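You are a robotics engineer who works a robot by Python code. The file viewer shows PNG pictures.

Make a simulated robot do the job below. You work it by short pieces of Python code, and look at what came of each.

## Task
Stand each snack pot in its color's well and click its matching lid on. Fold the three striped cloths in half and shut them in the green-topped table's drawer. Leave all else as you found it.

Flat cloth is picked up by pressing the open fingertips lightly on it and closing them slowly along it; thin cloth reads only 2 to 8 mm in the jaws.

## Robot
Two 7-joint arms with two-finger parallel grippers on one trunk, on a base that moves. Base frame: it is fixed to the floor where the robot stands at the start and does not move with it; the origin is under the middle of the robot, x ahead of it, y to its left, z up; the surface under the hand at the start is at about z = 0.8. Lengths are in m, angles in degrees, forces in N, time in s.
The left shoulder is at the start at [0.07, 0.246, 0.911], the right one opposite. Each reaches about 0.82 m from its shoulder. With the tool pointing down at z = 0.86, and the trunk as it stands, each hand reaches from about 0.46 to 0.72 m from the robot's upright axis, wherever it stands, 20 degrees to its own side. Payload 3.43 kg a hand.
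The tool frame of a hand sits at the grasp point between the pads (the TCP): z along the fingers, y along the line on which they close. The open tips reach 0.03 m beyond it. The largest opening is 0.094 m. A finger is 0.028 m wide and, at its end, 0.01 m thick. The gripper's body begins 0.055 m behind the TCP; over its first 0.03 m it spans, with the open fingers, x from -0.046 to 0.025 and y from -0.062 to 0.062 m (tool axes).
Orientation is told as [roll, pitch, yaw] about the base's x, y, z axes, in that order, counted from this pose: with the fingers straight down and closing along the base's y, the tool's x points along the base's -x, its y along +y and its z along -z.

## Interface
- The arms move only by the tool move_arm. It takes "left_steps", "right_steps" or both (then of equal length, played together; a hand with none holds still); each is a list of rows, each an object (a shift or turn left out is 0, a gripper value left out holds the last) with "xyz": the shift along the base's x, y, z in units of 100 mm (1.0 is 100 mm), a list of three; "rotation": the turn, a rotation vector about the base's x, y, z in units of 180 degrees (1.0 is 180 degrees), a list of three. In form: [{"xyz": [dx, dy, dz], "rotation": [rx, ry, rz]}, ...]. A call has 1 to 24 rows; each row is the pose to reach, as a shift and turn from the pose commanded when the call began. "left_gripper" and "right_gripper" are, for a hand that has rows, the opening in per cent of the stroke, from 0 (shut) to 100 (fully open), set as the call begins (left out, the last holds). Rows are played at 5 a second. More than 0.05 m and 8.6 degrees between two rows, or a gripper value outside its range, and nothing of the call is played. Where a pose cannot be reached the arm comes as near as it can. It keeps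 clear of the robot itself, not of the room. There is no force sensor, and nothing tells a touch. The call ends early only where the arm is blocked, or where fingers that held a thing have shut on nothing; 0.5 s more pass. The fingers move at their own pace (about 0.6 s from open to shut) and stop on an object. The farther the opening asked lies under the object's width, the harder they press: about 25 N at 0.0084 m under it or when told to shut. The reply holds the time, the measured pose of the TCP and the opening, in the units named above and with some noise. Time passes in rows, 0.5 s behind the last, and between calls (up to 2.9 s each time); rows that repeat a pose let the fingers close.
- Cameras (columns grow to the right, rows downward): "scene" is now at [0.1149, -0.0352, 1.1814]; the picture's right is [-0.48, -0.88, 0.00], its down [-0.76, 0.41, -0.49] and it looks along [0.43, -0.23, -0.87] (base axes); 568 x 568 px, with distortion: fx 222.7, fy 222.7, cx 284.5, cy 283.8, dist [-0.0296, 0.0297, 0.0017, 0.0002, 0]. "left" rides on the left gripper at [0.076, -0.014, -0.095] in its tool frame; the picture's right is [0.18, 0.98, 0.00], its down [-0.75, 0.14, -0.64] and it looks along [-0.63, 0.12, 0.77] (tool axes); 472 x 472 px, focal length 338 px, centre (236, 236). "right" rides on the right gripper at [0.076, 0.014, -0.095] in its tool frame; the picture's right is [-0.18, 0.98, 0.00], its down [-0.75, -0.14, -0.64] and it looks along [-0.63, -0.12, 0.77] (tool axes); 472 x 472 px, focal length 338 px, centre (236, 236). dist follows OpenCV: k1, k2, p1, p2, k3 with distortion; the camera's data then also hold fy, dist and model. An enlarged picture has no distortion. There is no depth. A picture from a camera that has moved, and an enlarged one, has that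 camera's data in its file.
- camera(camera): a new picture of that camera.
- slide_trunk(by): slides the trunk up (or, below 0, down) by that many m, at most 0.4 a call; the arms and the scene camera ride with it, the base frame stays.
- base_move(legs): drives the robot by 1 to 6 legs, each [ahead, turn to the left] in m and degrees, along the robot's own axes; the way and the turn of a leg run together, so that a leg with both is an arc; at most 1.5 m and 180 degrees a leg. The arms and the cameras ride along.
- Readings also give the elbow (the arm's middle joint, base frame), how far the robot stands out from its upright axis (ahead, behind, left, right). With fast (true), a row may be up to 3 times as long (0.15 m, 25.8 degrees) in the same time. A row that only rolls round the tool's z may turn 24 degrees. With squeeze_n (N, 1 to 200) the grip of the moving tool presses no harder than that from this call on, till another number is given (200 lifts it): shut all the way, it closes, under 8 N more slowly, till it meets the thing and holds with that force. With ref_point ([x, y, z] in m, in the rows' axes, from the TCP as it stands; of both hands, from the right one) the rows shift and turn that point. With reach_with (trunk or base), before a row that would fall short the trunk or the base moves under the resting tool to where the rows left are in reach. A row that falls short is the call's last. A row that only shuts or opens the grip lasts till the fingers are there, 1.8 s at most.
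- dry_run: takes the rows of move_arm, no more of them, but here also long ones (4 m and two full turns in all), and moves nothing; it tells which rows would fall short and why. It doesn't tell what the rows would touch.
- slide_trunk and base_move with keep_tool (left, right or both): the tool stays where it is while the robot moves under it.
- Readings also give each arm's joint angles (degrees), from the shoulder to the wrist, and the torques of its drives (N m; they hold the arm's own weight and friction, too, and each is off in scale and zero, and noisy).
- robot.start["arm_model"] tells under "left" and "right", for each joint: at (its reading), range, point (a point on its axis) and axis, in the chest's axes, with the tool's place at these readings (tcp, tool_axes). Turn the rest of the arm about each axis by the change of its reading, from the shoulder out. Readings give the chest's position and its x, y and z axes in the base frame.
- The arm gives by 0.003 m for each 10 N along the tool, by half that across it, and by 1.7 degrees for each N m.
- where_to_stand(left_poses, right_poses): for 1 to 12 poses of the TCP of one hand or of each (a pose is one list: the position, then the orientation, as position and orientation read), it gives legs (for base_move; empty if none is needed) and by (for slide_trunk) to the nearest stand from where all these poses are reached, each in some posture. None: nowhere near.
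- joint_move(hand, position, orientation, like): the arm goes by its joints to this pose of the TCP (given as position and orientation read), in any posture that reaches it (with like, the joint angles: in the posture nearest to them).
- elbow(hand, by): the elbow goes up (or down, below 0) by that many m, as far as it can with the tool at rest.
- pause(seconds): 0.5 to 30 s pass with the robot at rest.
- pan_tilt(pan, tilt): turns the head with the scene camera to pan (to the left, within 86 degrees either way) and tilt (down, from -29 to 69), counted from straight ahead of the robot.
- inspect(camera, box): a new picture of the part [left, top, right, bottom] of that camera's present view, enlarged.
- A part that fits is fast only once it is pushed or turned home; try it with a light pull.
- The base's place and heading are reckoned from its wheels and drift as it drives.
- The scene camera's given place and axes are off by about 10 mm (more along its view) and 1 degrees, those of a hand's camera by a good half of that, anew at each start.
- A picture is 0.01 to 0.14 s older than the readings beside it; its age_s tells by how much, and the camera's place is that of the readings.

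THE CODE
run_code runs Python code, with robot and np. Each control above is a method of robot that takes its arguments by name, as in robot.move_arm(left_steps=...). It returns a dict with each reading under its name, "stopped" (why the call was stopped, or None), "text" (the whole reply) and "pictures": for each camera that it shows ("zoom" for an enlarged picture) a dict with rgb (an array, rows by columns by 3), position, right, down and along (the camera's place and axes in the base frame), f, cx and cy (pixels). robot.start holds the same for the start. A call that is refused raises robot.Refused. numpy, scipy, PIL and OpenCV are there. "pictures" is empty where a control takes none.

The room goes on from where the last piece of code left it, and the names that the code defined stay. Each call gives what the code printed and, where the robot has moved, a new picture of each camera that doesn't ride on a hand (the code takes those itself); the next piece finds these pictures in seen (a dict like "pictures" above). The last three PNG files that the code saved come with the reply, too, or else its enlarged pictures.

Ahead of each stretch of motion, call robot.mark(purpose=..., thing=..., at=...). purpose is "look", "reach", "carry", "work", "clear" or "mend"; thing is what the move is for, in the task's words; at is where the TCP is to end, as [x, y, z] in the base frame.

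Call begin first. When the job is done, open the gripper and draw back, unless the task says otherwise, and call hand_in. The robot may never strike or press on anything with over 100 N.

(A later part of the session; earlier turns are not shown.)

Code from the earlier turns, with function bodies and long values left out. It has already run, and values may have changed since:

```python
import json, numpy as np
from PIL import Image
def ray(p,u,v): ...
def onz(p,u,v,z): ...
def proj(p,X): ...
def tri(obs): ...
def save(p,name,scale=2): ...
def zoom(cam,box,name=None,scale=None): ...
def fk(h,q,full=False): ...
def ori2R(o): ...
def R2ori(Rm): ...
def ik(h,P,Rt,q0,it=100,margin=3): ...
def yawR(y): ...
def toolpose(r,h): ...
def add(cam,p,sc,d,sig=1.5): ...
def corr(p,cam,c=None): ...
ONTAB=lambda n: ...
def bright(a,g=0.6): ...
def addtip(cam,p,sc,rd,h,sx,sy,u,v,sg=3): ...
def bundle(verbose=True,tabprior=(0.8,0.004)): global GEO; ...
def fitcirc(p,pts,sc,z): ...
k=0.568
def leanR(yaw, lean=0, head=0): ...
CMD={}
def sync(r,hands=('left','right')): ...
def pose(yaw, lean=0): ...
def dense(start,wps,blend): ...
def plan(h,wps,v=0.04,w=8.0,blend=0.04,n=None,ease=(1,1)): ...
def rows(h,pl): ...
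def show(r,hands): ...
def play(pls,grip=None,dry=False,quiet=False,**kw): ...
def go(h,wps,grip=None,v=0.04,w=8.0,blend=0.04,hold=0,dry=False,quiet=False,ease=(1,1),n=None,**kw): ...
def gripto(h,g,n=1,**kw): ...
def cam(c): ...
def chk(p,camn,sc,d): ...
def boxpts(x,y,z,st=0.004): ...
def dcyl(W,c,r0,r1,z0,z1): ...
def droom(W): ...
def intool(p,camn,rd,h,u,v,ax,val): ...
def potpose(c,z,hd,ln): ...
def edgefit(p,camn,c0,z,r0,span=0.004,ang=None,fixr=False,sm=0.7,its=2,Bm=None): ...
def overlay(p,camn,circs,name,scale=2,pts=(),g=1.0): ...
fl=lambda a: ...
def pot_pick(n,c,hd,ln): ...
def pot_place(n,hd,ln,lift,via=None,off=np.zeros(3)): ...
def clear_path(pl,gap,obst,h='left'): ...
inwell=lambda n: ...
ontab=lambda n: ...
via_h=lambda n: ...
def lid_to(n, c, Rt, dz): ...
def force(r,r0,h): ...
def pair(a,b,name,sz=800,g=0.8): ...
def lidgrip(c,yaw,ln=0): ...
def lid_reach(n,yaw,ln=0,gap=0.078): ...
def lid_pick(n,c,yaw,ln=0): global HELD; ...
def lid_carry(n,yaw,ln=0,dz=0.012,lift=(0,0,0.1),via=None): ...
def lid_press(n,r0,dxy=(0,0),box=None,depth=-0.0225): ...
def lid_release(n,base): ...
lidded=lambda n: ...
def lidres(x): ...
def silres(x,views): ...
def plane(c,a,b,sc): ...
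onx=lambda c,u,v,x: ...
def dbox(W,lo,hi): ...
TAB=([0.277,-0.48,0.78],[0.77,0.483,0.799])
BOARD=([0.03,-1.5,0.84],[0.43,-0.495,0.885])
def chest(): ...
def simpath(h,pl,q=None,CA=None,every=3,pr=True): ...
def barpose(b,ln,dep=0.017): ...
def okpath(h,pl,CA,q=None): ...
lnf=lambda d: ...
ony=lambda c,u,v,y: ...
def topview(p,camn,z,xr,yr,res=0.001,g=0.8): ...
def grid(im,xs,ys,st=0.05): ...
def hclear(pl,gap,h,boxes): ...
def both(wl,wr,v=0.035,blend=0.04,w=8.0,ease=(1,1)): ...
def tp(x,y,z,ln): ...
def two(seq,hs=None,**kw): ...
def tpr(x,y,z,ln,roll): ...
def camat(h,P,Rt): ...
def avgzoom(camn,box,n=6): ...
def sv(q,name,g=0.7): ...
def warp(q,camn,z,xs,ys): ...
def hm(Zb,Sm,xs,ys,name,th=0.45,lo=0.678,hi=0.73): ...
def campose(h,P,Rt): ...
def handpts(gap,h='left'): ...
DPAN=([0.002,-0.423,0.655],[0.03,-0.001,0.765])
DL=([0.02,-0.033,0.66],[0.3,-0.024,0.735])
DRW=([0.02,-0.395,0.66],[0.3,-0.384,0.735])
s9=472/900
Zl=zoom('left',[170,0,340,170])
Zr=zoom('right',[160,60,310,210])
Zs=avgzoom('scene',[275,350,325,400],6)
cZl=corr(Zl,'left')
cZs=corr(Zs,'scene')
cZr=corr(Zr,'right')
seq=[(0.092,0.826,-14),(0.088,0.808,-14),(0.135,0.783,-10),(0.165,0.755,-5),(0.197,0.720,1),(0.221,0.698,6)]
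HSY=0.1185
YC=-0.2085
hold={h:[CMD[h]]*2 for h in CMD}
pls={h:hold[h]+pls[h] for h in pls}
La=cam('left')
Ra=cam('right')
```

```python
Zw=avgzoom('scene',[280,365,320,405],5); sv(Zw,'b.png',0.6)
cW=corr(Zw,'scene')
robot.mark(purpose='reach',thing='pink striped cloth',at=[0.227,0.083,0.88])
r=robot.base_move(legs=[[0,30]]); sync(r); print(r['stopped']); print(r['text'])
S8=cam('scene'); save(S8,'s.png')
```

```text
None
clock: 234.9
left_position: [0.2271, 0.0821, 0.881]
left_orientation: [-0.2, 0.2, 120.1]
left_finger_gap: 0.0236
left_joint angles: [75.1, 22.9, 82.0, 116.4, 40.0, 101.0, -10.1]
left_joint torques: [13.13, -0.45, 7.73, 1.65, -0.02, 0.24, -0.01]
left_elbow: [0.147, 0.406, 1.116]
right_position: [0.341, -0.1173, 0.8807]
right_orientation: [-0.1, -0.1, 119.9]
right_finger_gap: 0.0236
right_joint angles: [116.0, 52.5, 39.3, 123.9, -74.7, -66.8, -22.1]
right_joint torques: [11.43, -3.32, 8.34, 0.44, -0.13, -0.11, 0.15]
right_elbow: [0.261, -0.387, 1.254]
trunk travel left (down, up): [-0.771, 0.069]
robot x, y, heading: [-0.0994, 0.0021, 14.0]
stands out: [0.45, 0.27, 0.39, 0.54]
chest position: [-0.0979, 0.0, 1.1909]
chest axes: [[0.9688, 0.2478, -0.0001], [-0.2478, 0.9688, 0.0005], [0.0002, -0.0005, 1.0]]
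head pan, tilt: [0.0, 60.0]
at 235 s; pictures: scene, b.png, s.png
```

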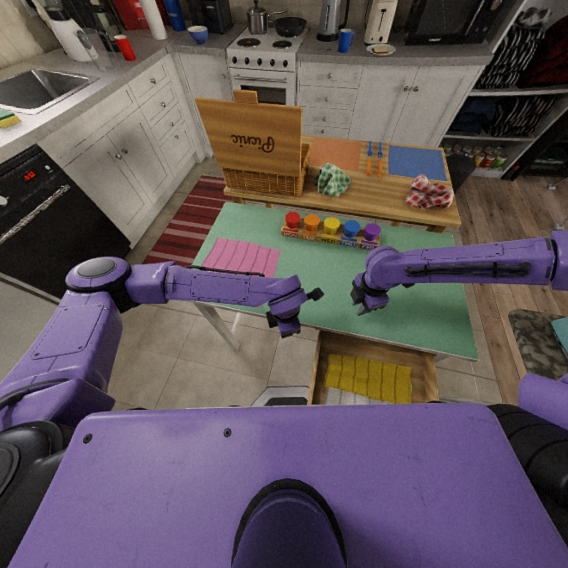

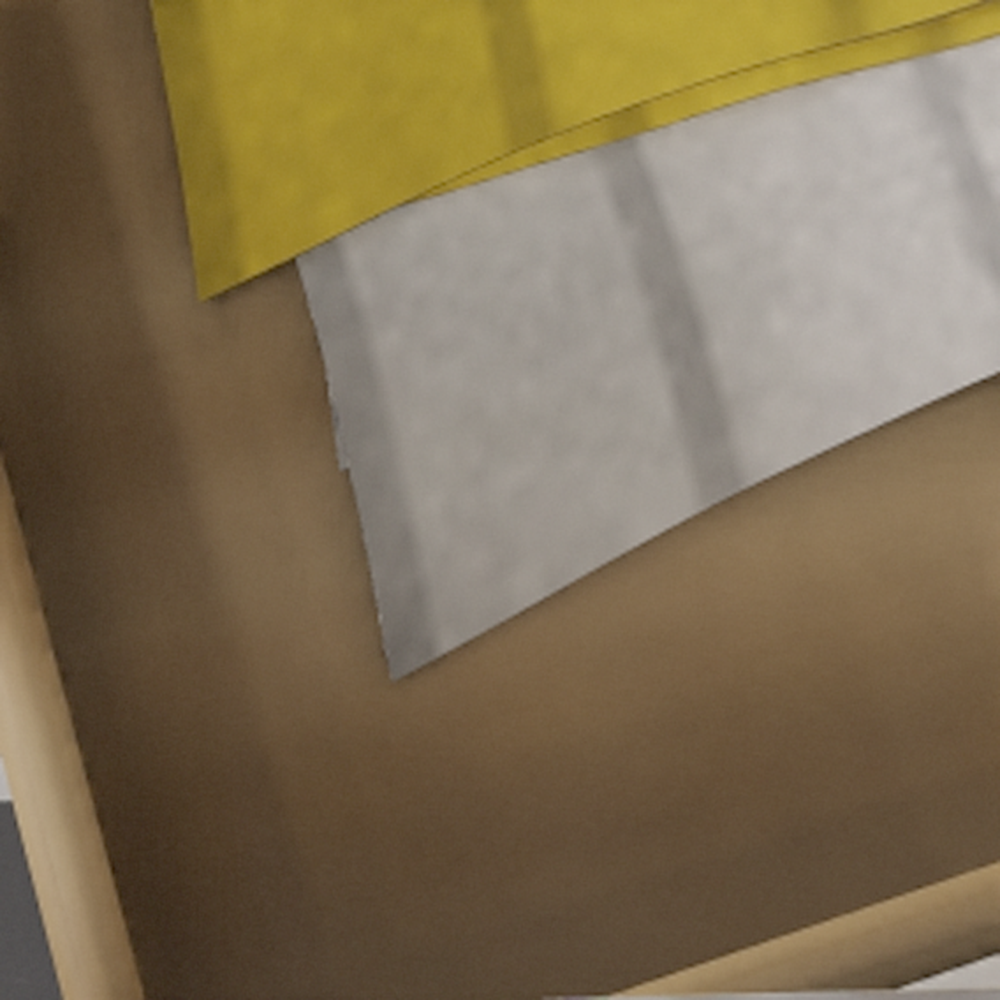

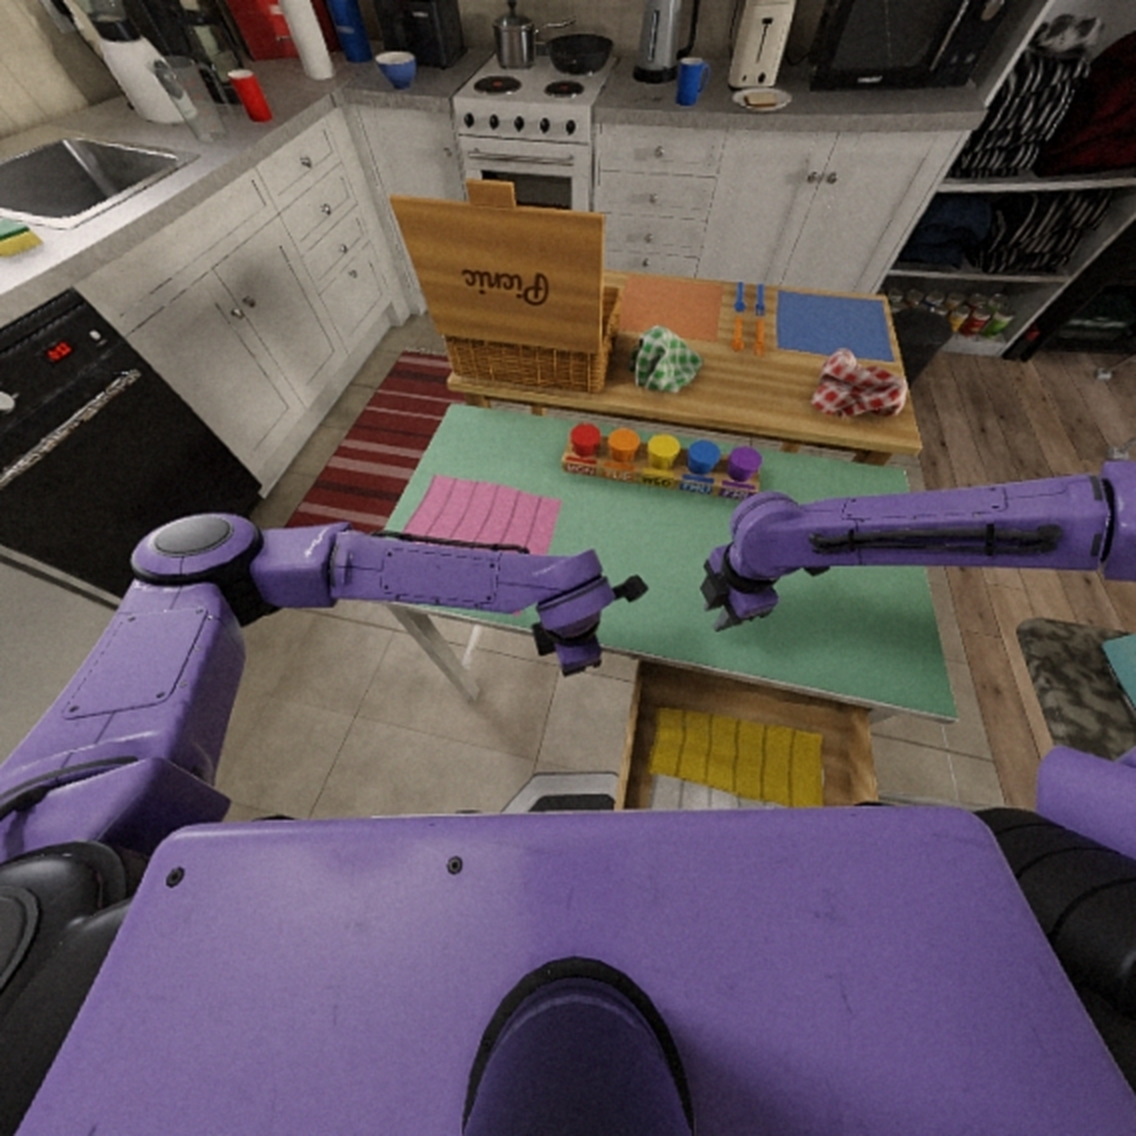

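```python
Pk2=avgzoom('scene',[185,225,290,330],6); sv(Pk2,'b.png',0.7)
q=dict(Pk2); q['rgb']=np.clip(Pk2['rgb'],0,255).astype(np.uint8)
im,xs_,ys_=topview(q,'scene',0.8002,(0.26,0.58),(0.14,0.49),0.0004)
Image.fromarray(grid(im,xs_,ys_,0.05)).save('c.png')
```

```text
at 235 s; pictures: b.png, c.png
```

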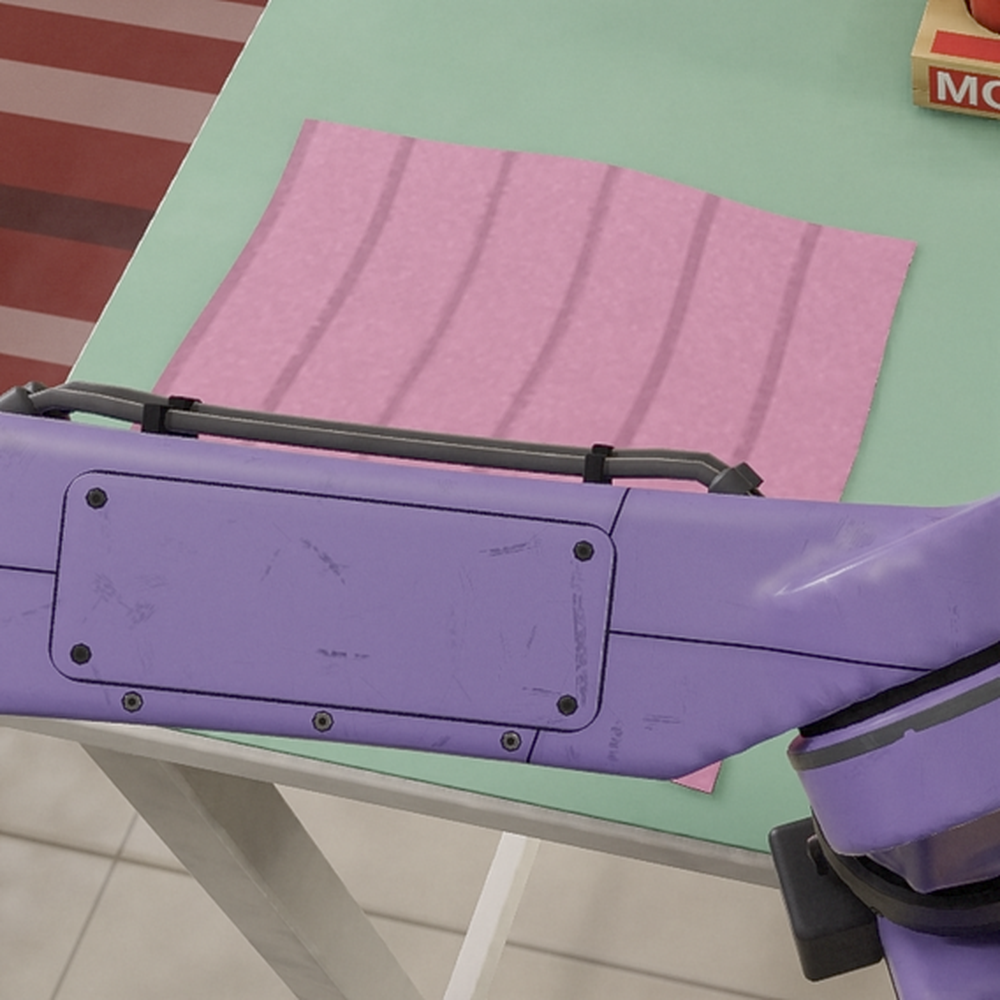

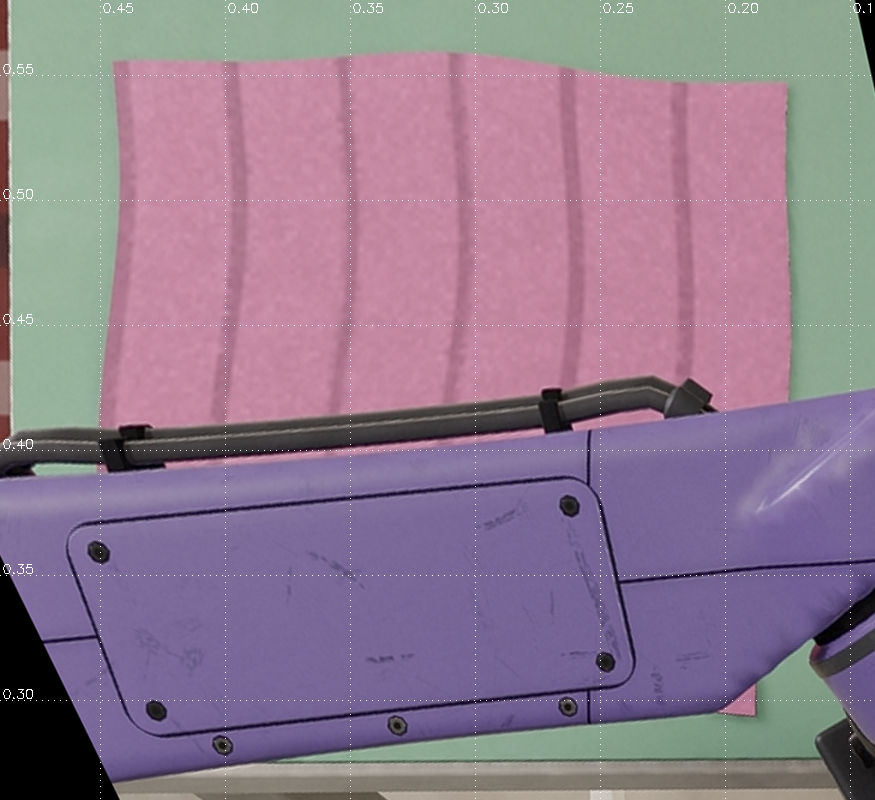

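```python
cP=corr(Pk2,'scene')
BLp=onz(cP,306*k,120*k,0.8003); BRp=onz(cP,917*k,241*k,0.8002); FRp=onz(cP,712*k,794*k,0.8002); print(BLp,BRp,FRp)
PLp=np.array([0.4300,0.4305]); PRp=np.array([0.4210,0.1935]); Rp=pose(87.8,0)
wl=[(np.r_[PLp-[0.012,0.02],0.868],Rp),(np.r_[PLp,0.852],Rp),(np.r_[PLp,0.839],Rp)]
wr=[(np.r_[PRp-[0.006,0.02],0.868],Rp),(np.r_[PRp,0.852],Rp),(np.r_[PRp,0.839],Rp)]
pls=both(wl,wr,v=0.042,blend=0.02)
print(len(pls['left']),okpath('left',pls['left'],chest()),okpath('right',pls['right'],chest()))
print([round(float(np.linalg.norm(a[0]-b[0])),3) for a,b in zip(pls['left'],pls['right'])])
d=play(pls,dry=True)
```

```text
[0.5549 0.4445 0.8003] [0.5476 0.1756 0.8002] [0.2937 0.1877 0.8002]
12 (True, array([  76.,   26.,   79.,   59.,   41.,   84., -107.]), array([ 83.,  43.,  82., 116.,  67., 100., -15.])) (True, array([ 89., -10.,  41.,  49., -73., -76., -19.]), array([115.,  49.,  56., 122., -46., -64.,   5.]))
[0.228, 0.226, 0.224, 0.223, 0.222, 0.223, 0.223, 0.225, 0.227, 0.232, 0.236, 0.237]
dry 12 rows: every row is in reach
at 235 s; pictures: scene
```

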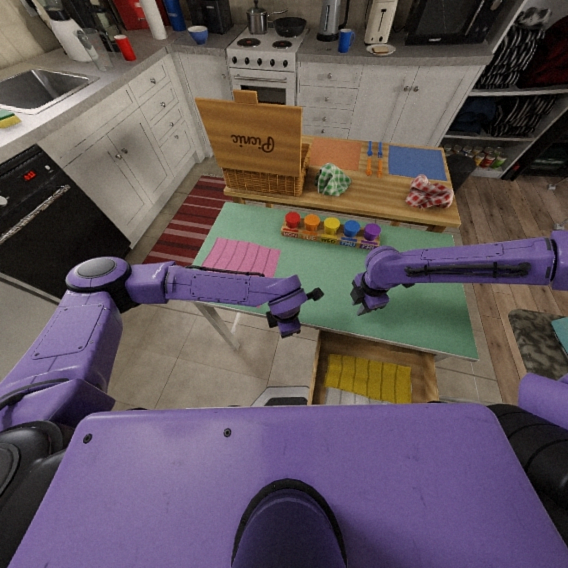

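```python
robot.mark(purpose='reach',thing='pink striped cloth',at=[float(PLp[0]),float(PLp[1]),0.839])
r0=play(pls,{'left':0.045,'right':0.045})
La=cam('left'); Ra=cam('right'); pair(La,Ra,'a.png',900,0.8)
for nm,p_,h in (('L',La,'left'),('R',Ra,'right')):
    im,xs_,ys_=topview(p_,h,0.8002,(0.28,0.58),(0.14,0.49),0.0004)
    Image.fromarray(grid(im,xs_,ys_,0.05)).save('b.png' if nm=='L' else 'c.png')
```

```text
left pos [0.43, 0.4305, 0.839] ori [-0.2, 0.1, 88.0] gap 0.0446 err mm [0. 0. 0.] q [79.7, 35.3, 78.2, 59.2, 67.9, 83.3, -105.9]
right pos [0.4208, 0.1942, 0.8392] ori [0.3, 0.1, 87.9] gap 0.0446 err mm [-0.2  0.7  0.2] q [88.8, -10.3, 54.5, 48.9, -44.8, -74.9, 1.1]
at 238 s; pictures: scene, a.png, b.png, c.png
```

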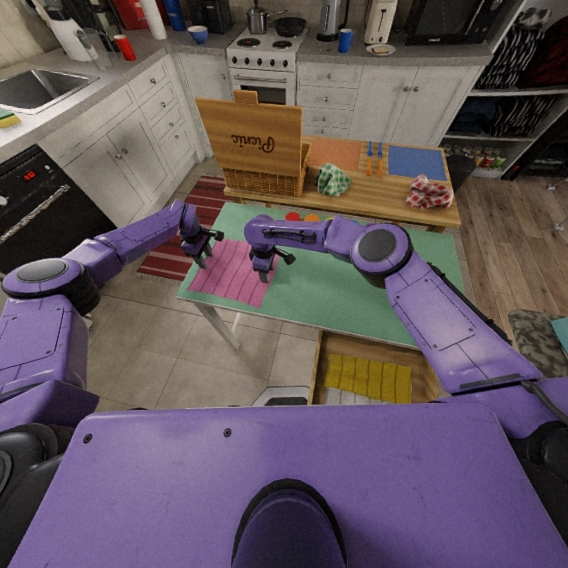

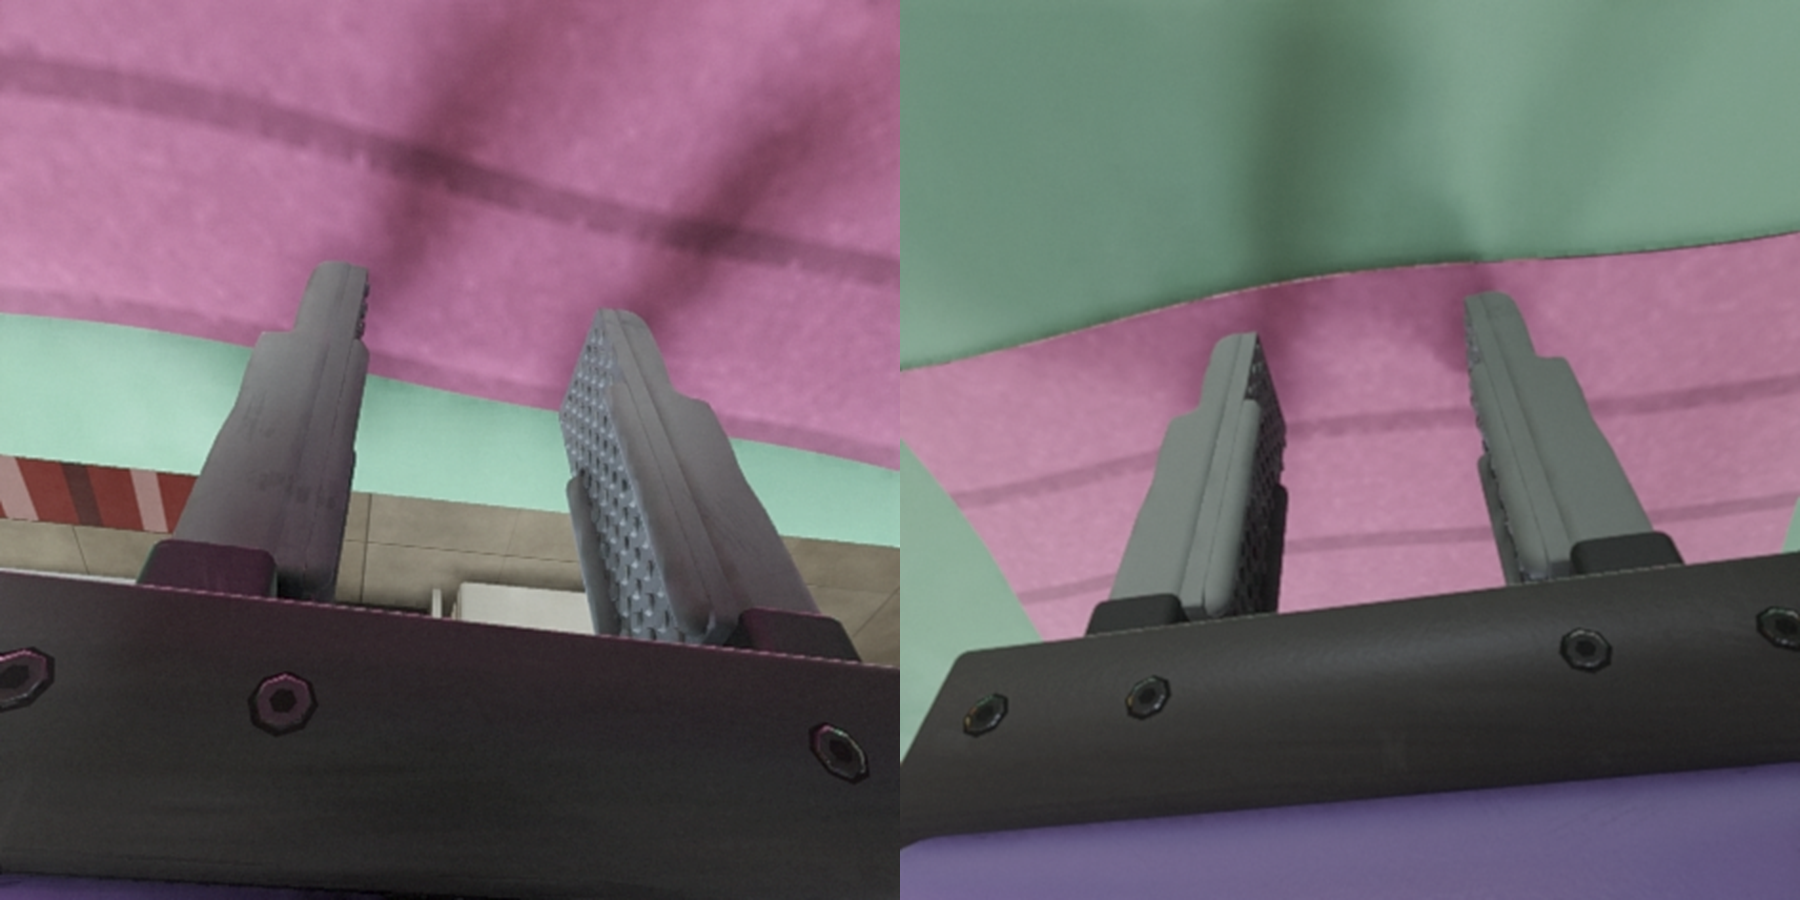

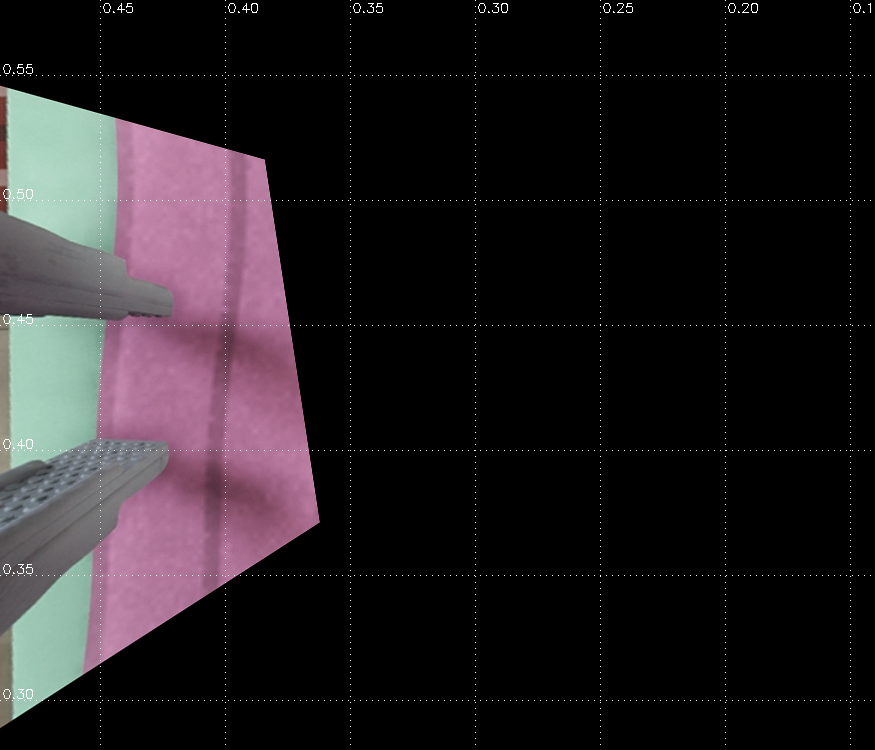

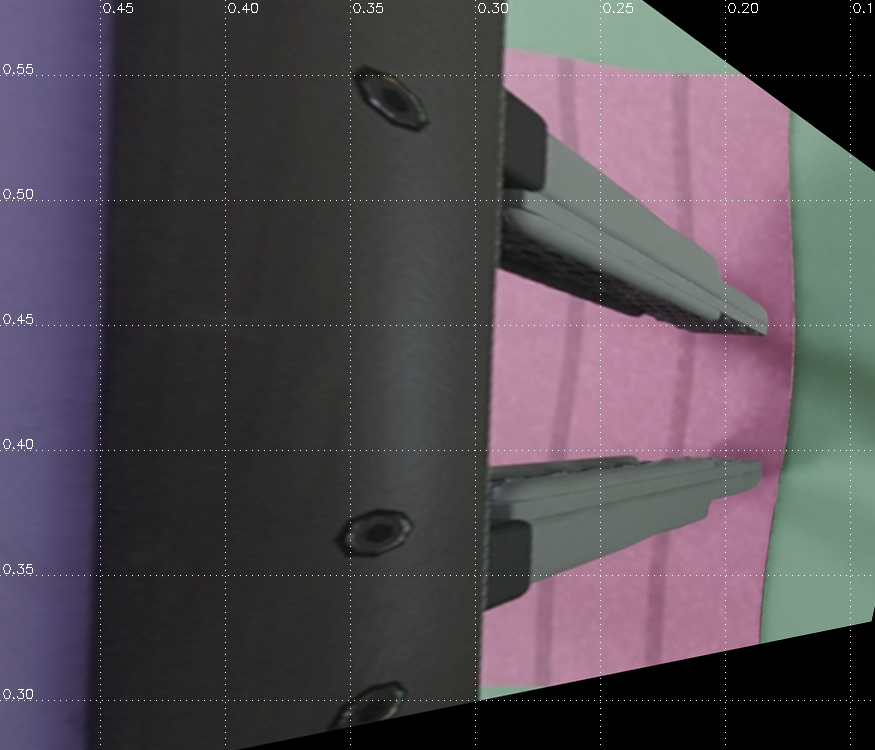

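```python
PLp=np.array([0.4305,0.4305]); PRp=np.array([0.4222,0.1930])
robot.mark(purpose='work',thing='pink striped cloth',at=[float(PLp[0]),float(PLp[1]),0.829])
r1=play({'left':[(np.r_[PLp,z],Rp) for z in (0.8325,0.8288)],'right':[(np.r_[PRp,z],Rp) for z in (0.8325,0.8288)]})
print(force(r1,r0,'left'),force(r1,r0,'right'))
```

```text
left pos [0.4298, 0.431, 0.8313] ori [-0.2, 0.0, 88.0] gap 0.0445 err mm [-0.7  0.5  2.5] q [78.8, 34.6, 78.2, 57.8, 68.1, 82.3, -106.1]
right pos [0.4222, 0.1934, 0.8316] ori [0.0, 0.1, 87.8] gap 0.0445 err mm [0.  0.4 2.8] q [87.6, -10.9, 54.0, 47.2, -45.1, -74.4, 0.3]
[-0.5 -0.7 -2.9] [-1.  -0.1 -7. ]
at 239 s; pictures: scene
```

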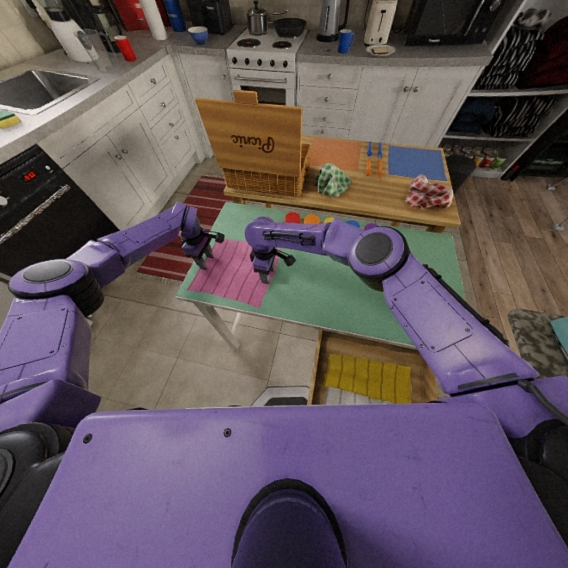

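```python
r2=play({'left':[CMD['left']],'right':[CMD['right']]},{'left':0,'right':0},squeeze_n=7.5)
La=cam('left'); Ra=cam('right'); pair(La,Ra,'a.png',900,0.8)
Zd=zoom('scene',[180,220,290,330],'z.png')
```

```text
left pos [0.4298, 0.4304, 0.8313] ori [-0.2, 0.0, 87.8] gap 0.0022 err mm [-0.7 -0.1  2.5] q [78.8, 34.5, 78.1, 57.7, 68.2, 82.4, -106.3]
right pos [0.4215, 0.1937, 0.8317] ori [-0.3, -0.1, 87.7] gap 0.0029 err mm [-0.7  0.7  2.9] q [87.9, -10.9, 53.7, 47.9, -45.3, -73.7, 0.6]
at 243 s; pictures: scene, a.png, z.png
```

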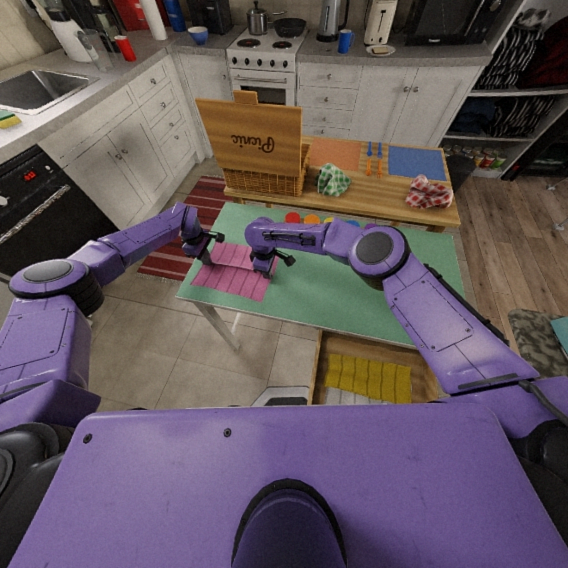

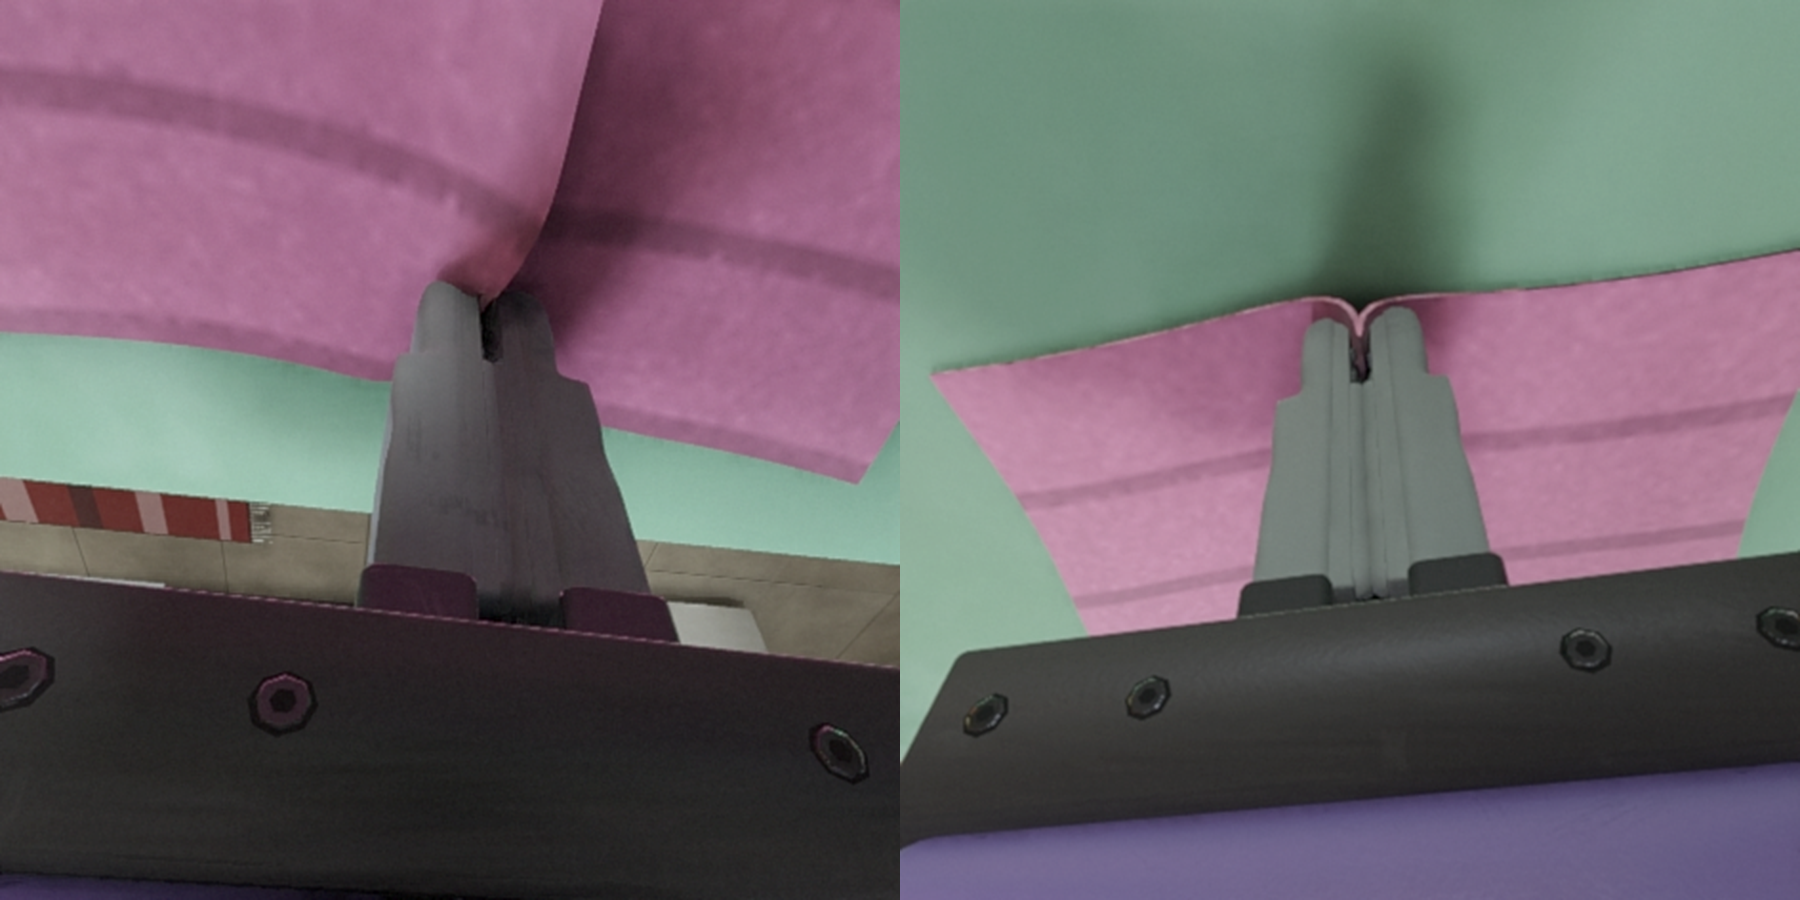

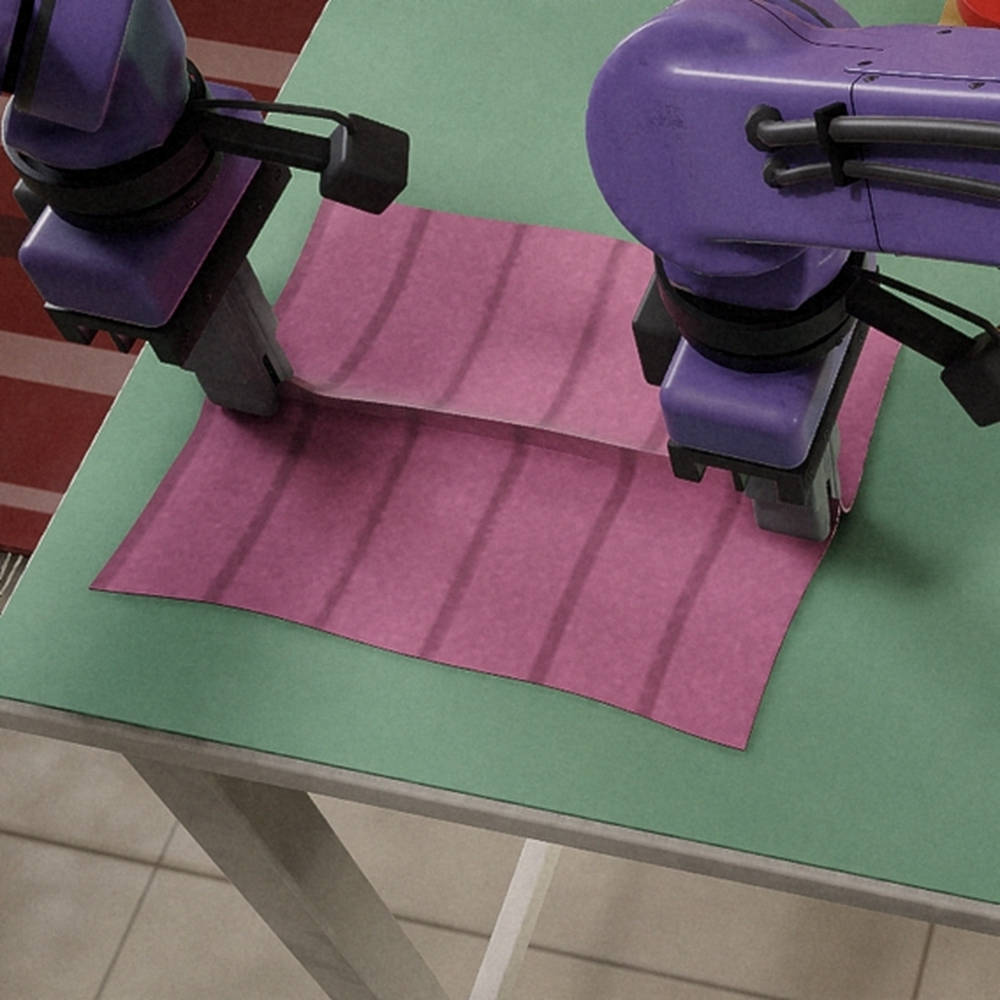

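```python
def pairpath(keys,v=0.04,w=8.0,blend=0.03,ease=(1,1)):
    # keys: (cx,cy,zTCP,yaw,spacing); rigid two-hand path
    c0=(CMD['left'][0]+CMD['right'][0])/2; dv=CMD['left'][0]-CMD['right'][0]
    s0=np.linalg.norm(dv[:2]); y0=np.degrees(np.arctan2(dv[1],dv[0]))
    CMD['mid']=(c0,pose(y0,0))
    pm=plan('mid',[(np.array(k_[:3]),pose(k_[3],0)) for k_ in keys],v,w,blend,ease=ease); del CMD['mid']
    out={'left':[],'right':[]}
    for i,(P,Rt) in enumerate(pm):
        s=s0+(keys[-1][4]-s0)*min(1,(i+1)/4); u=-Rt[:,0]
        out['left'].append((P+u*s/2,Rt)); out['right'].append((P-u*s/2,Rt))
    return out
SP=0.2405
pls=pairpath([(0.424,0.308,0.93,88,SP),(0.40,0.25,0.965,94,SP),(0.308,-0.007,0.965,120,SP)],v=0.036,blend=0.04)
for a,b in zip(pls['left'],pls['right']): print(a[0].round(3),b[0].round(3),round(float(np.linalg.norm(a[0]-b[0])),4))
print(okpath('left',pls['left'],chest()),okpath('right',pls['right'],chest()))
d=play(pls,dry=True)
```

```text
[0.43  0.43  0.848] [0.422 0.192 0.848] 0.2384
[0.429 0.429 0.882] [0.421 0.19  0.882] 0.2391
[0.427 0.424 0.916] [0.419 0.185 0.916] 0.2398
[0.414 0.405 0.943] [0.415 0.165 0.943] 0.2405
[0.397 0.376 0.958] [0.409 0.136 0.958] 0.2405
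[0.378 0.344 0.965] [0.404 0.105 0.965] 0.2405
[0.359 0.31  0.965] [0.4   0.073 0.965] 0.2405
[0.34  0.276 0.965] [0.395 0.042 0.965] 0.2405
[0.322 0.242 0.965] [0.39  0.011 0.965] 0.2405
[0.304 0.207 0.965] [ 0.385 -0.019  0.965] 0.2405
[0.285 0.172 0.965] [ 0.38  -0.049  0.965] 0.2405
[0.267 0.137 0.965] [ 0.374 -0.079  0.965] 0.2405
[0.254 0.11  0.965] [ 0.37  -0.101  0.965] 0.2405
[0.248 0.097 0.965] [ 0.368 -0.111  0.965] 0.2405
(True, array([  81.,   25.,   77.,   59.,   53.,   84., -106.]), array([ 94.,  45.,  85., 117.,  68., 104., -15.])) (True, array([ 90., -10.,  48.,  50., -59., -82., -24.]), array([122.,  56.,  58., 122., -40., -75.,   6.]))
dry 14 rows: every row is in reach
at 243 s; pictures: scene
```

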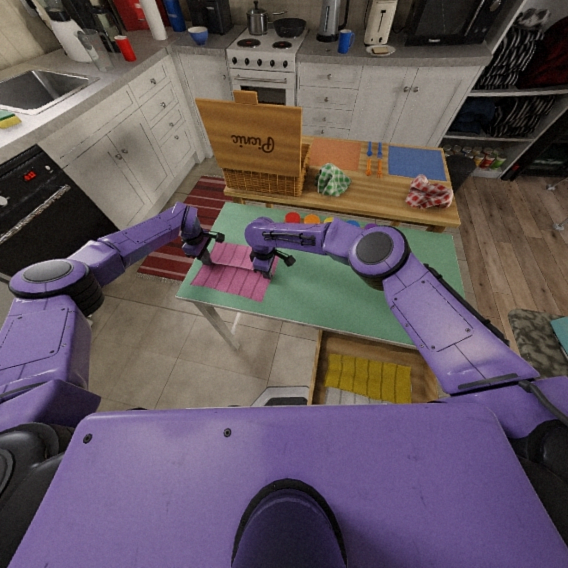

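```python
pls=pairpath([(0.425,0.310,0.955,88,SP),(0.40,0.25,0.968,94,SP),(0.308,-0.007,0.965,120,SP)],v=0.036,blend=0.025)
robot.mark(purpose='carry',thing='pink striped cloth',at=pls['left'][-1][0].tolist())
r3=play(pls,squeeze_n=25)
La=cam('left'); Ra=cam('right'); pair(La,Ra,'a.png',900,0.8)
Zd=zoom('scene',[270,260,390,380],'z.png')
```

```text
left pos [0.2484, 0.0971, 0.9656] ori [-0.4, -0.1, 119.9] gap 0.002 err mm [ 0.5 -0.   0.6] q [86.9, 25.1, 86.7, 117.5, 51.5, 105.8, -15.3]
right pos [0.3672, -0.1105, 0.9648] ori [-0.1, 0.0, 119.8] gap 0.0026 err mm [-0.9  0.6 -0.2] q [119.7, 57.3, 51.1, 122.3, -59.4, -83.8, -22.8]
at 247 s; pictures: scene, a.png, z.png
```

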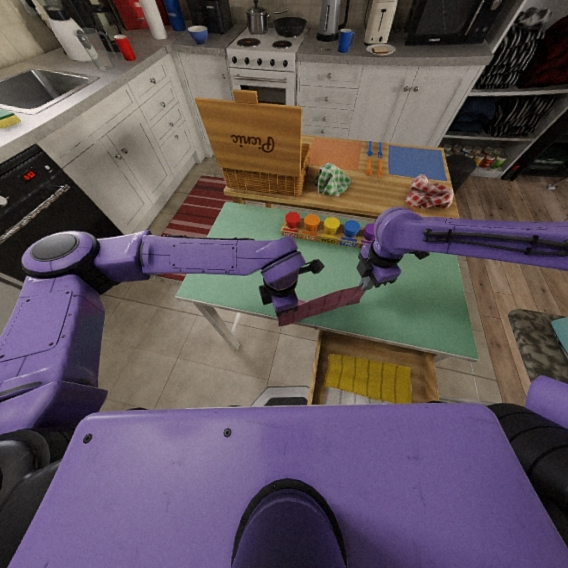

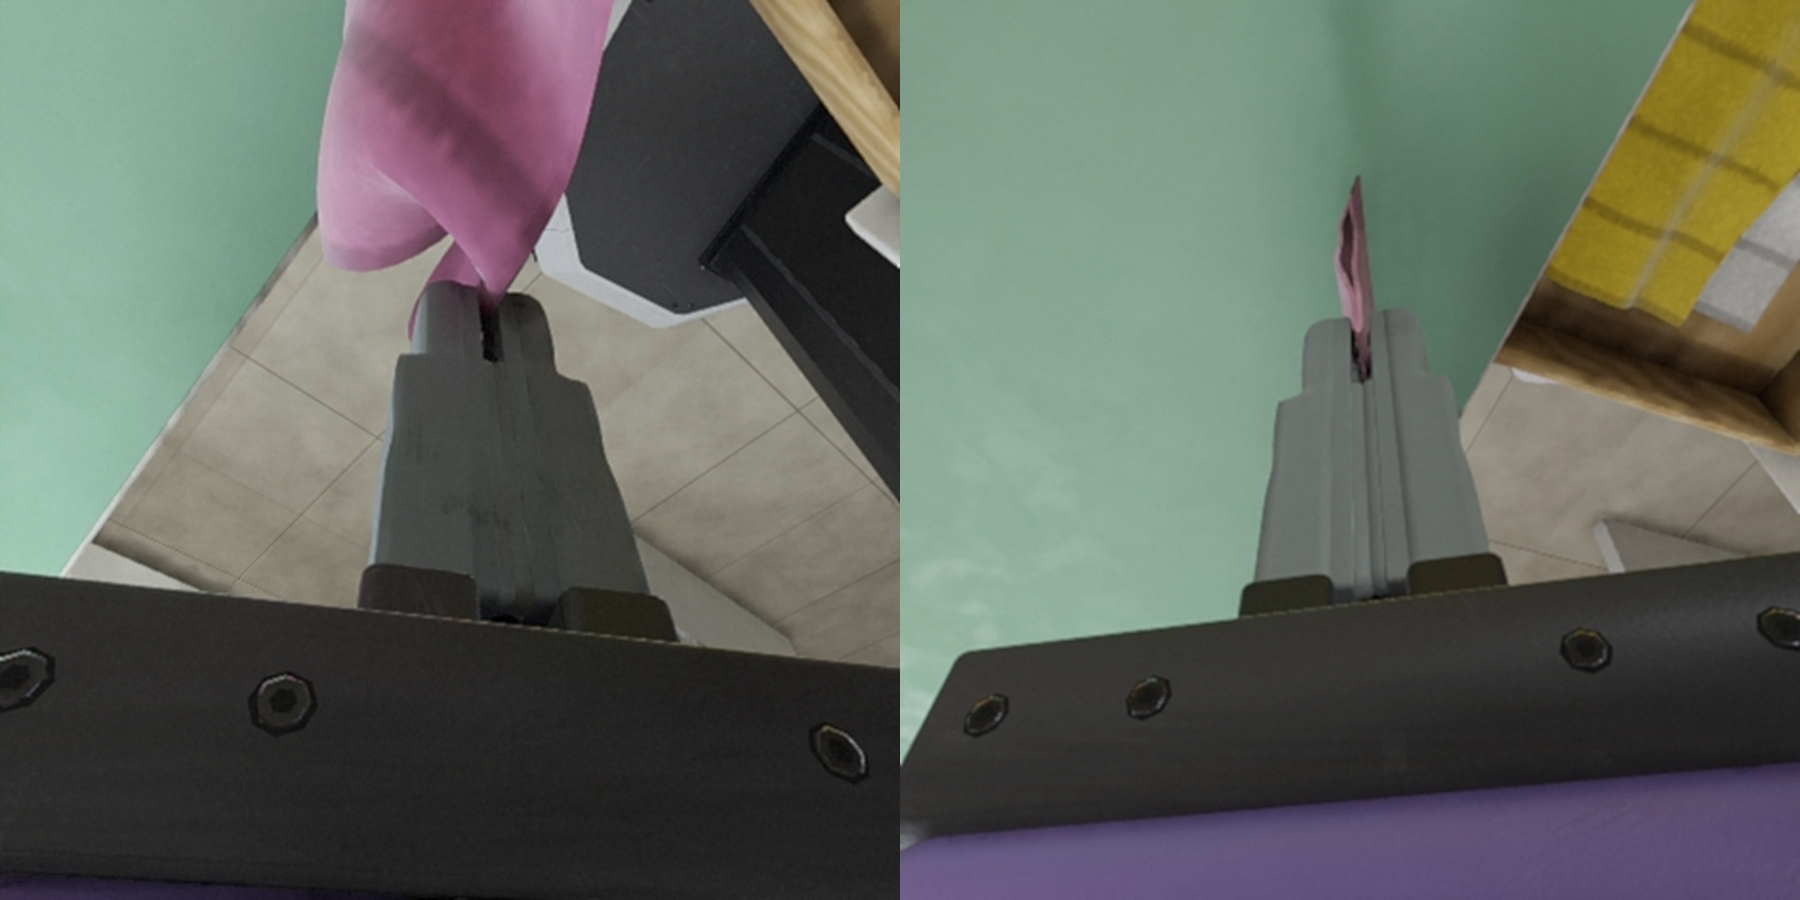

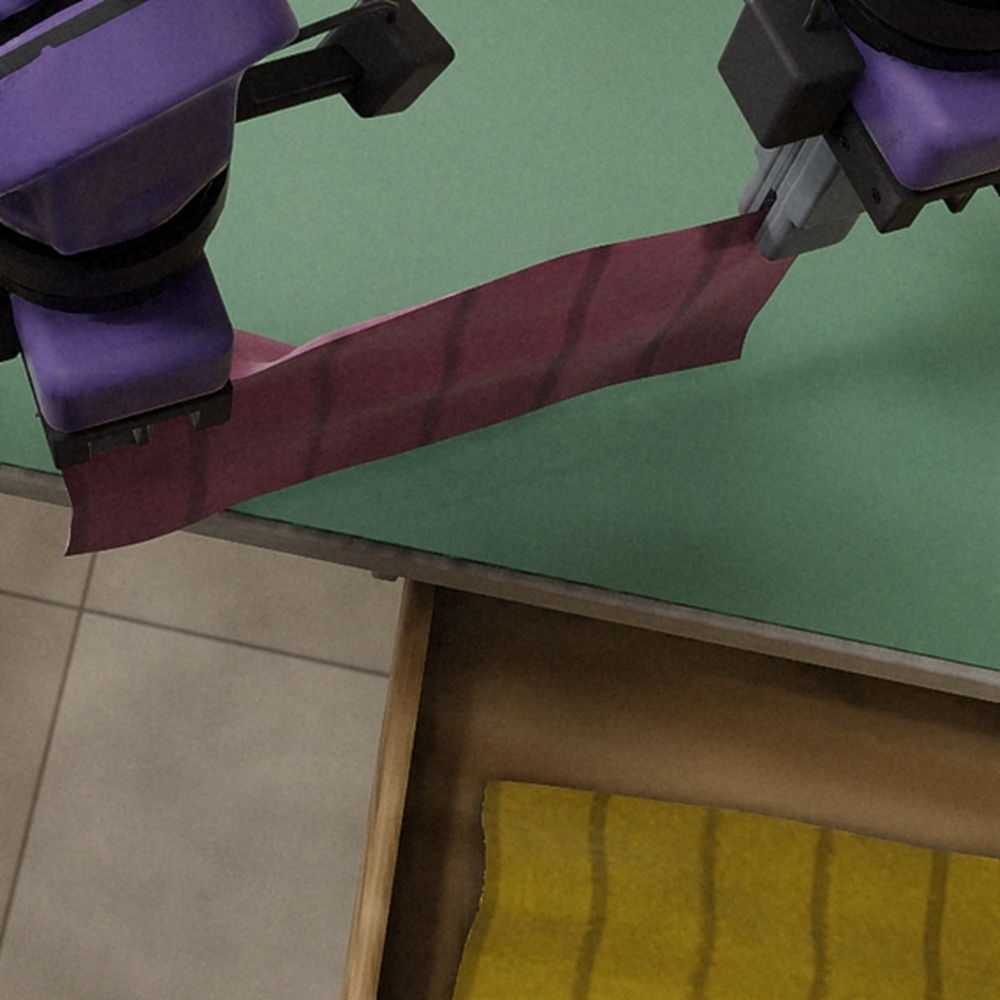

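```python
Zl=avgzoom('left',[140,0,340,200],4); sv(Zl,'a.png',0.85)
Zs=avgzoom('scene',[265,285,325,345],6); sv(Zs,'b.png',0.55)
print(force(r3,r3,'left')); print(r3['left_joint torques'],r3['right_joint torques'])
```

```text
[0. 0. 0.]
[13.13, 0.67, 8.08, -0.17, 0.06, 0.56, 0.01] [11.72, -3.91, 9.19, -1.76, -0.5, -0.48, 0.22]
at 247 s; pictures: a.png, b.png
```

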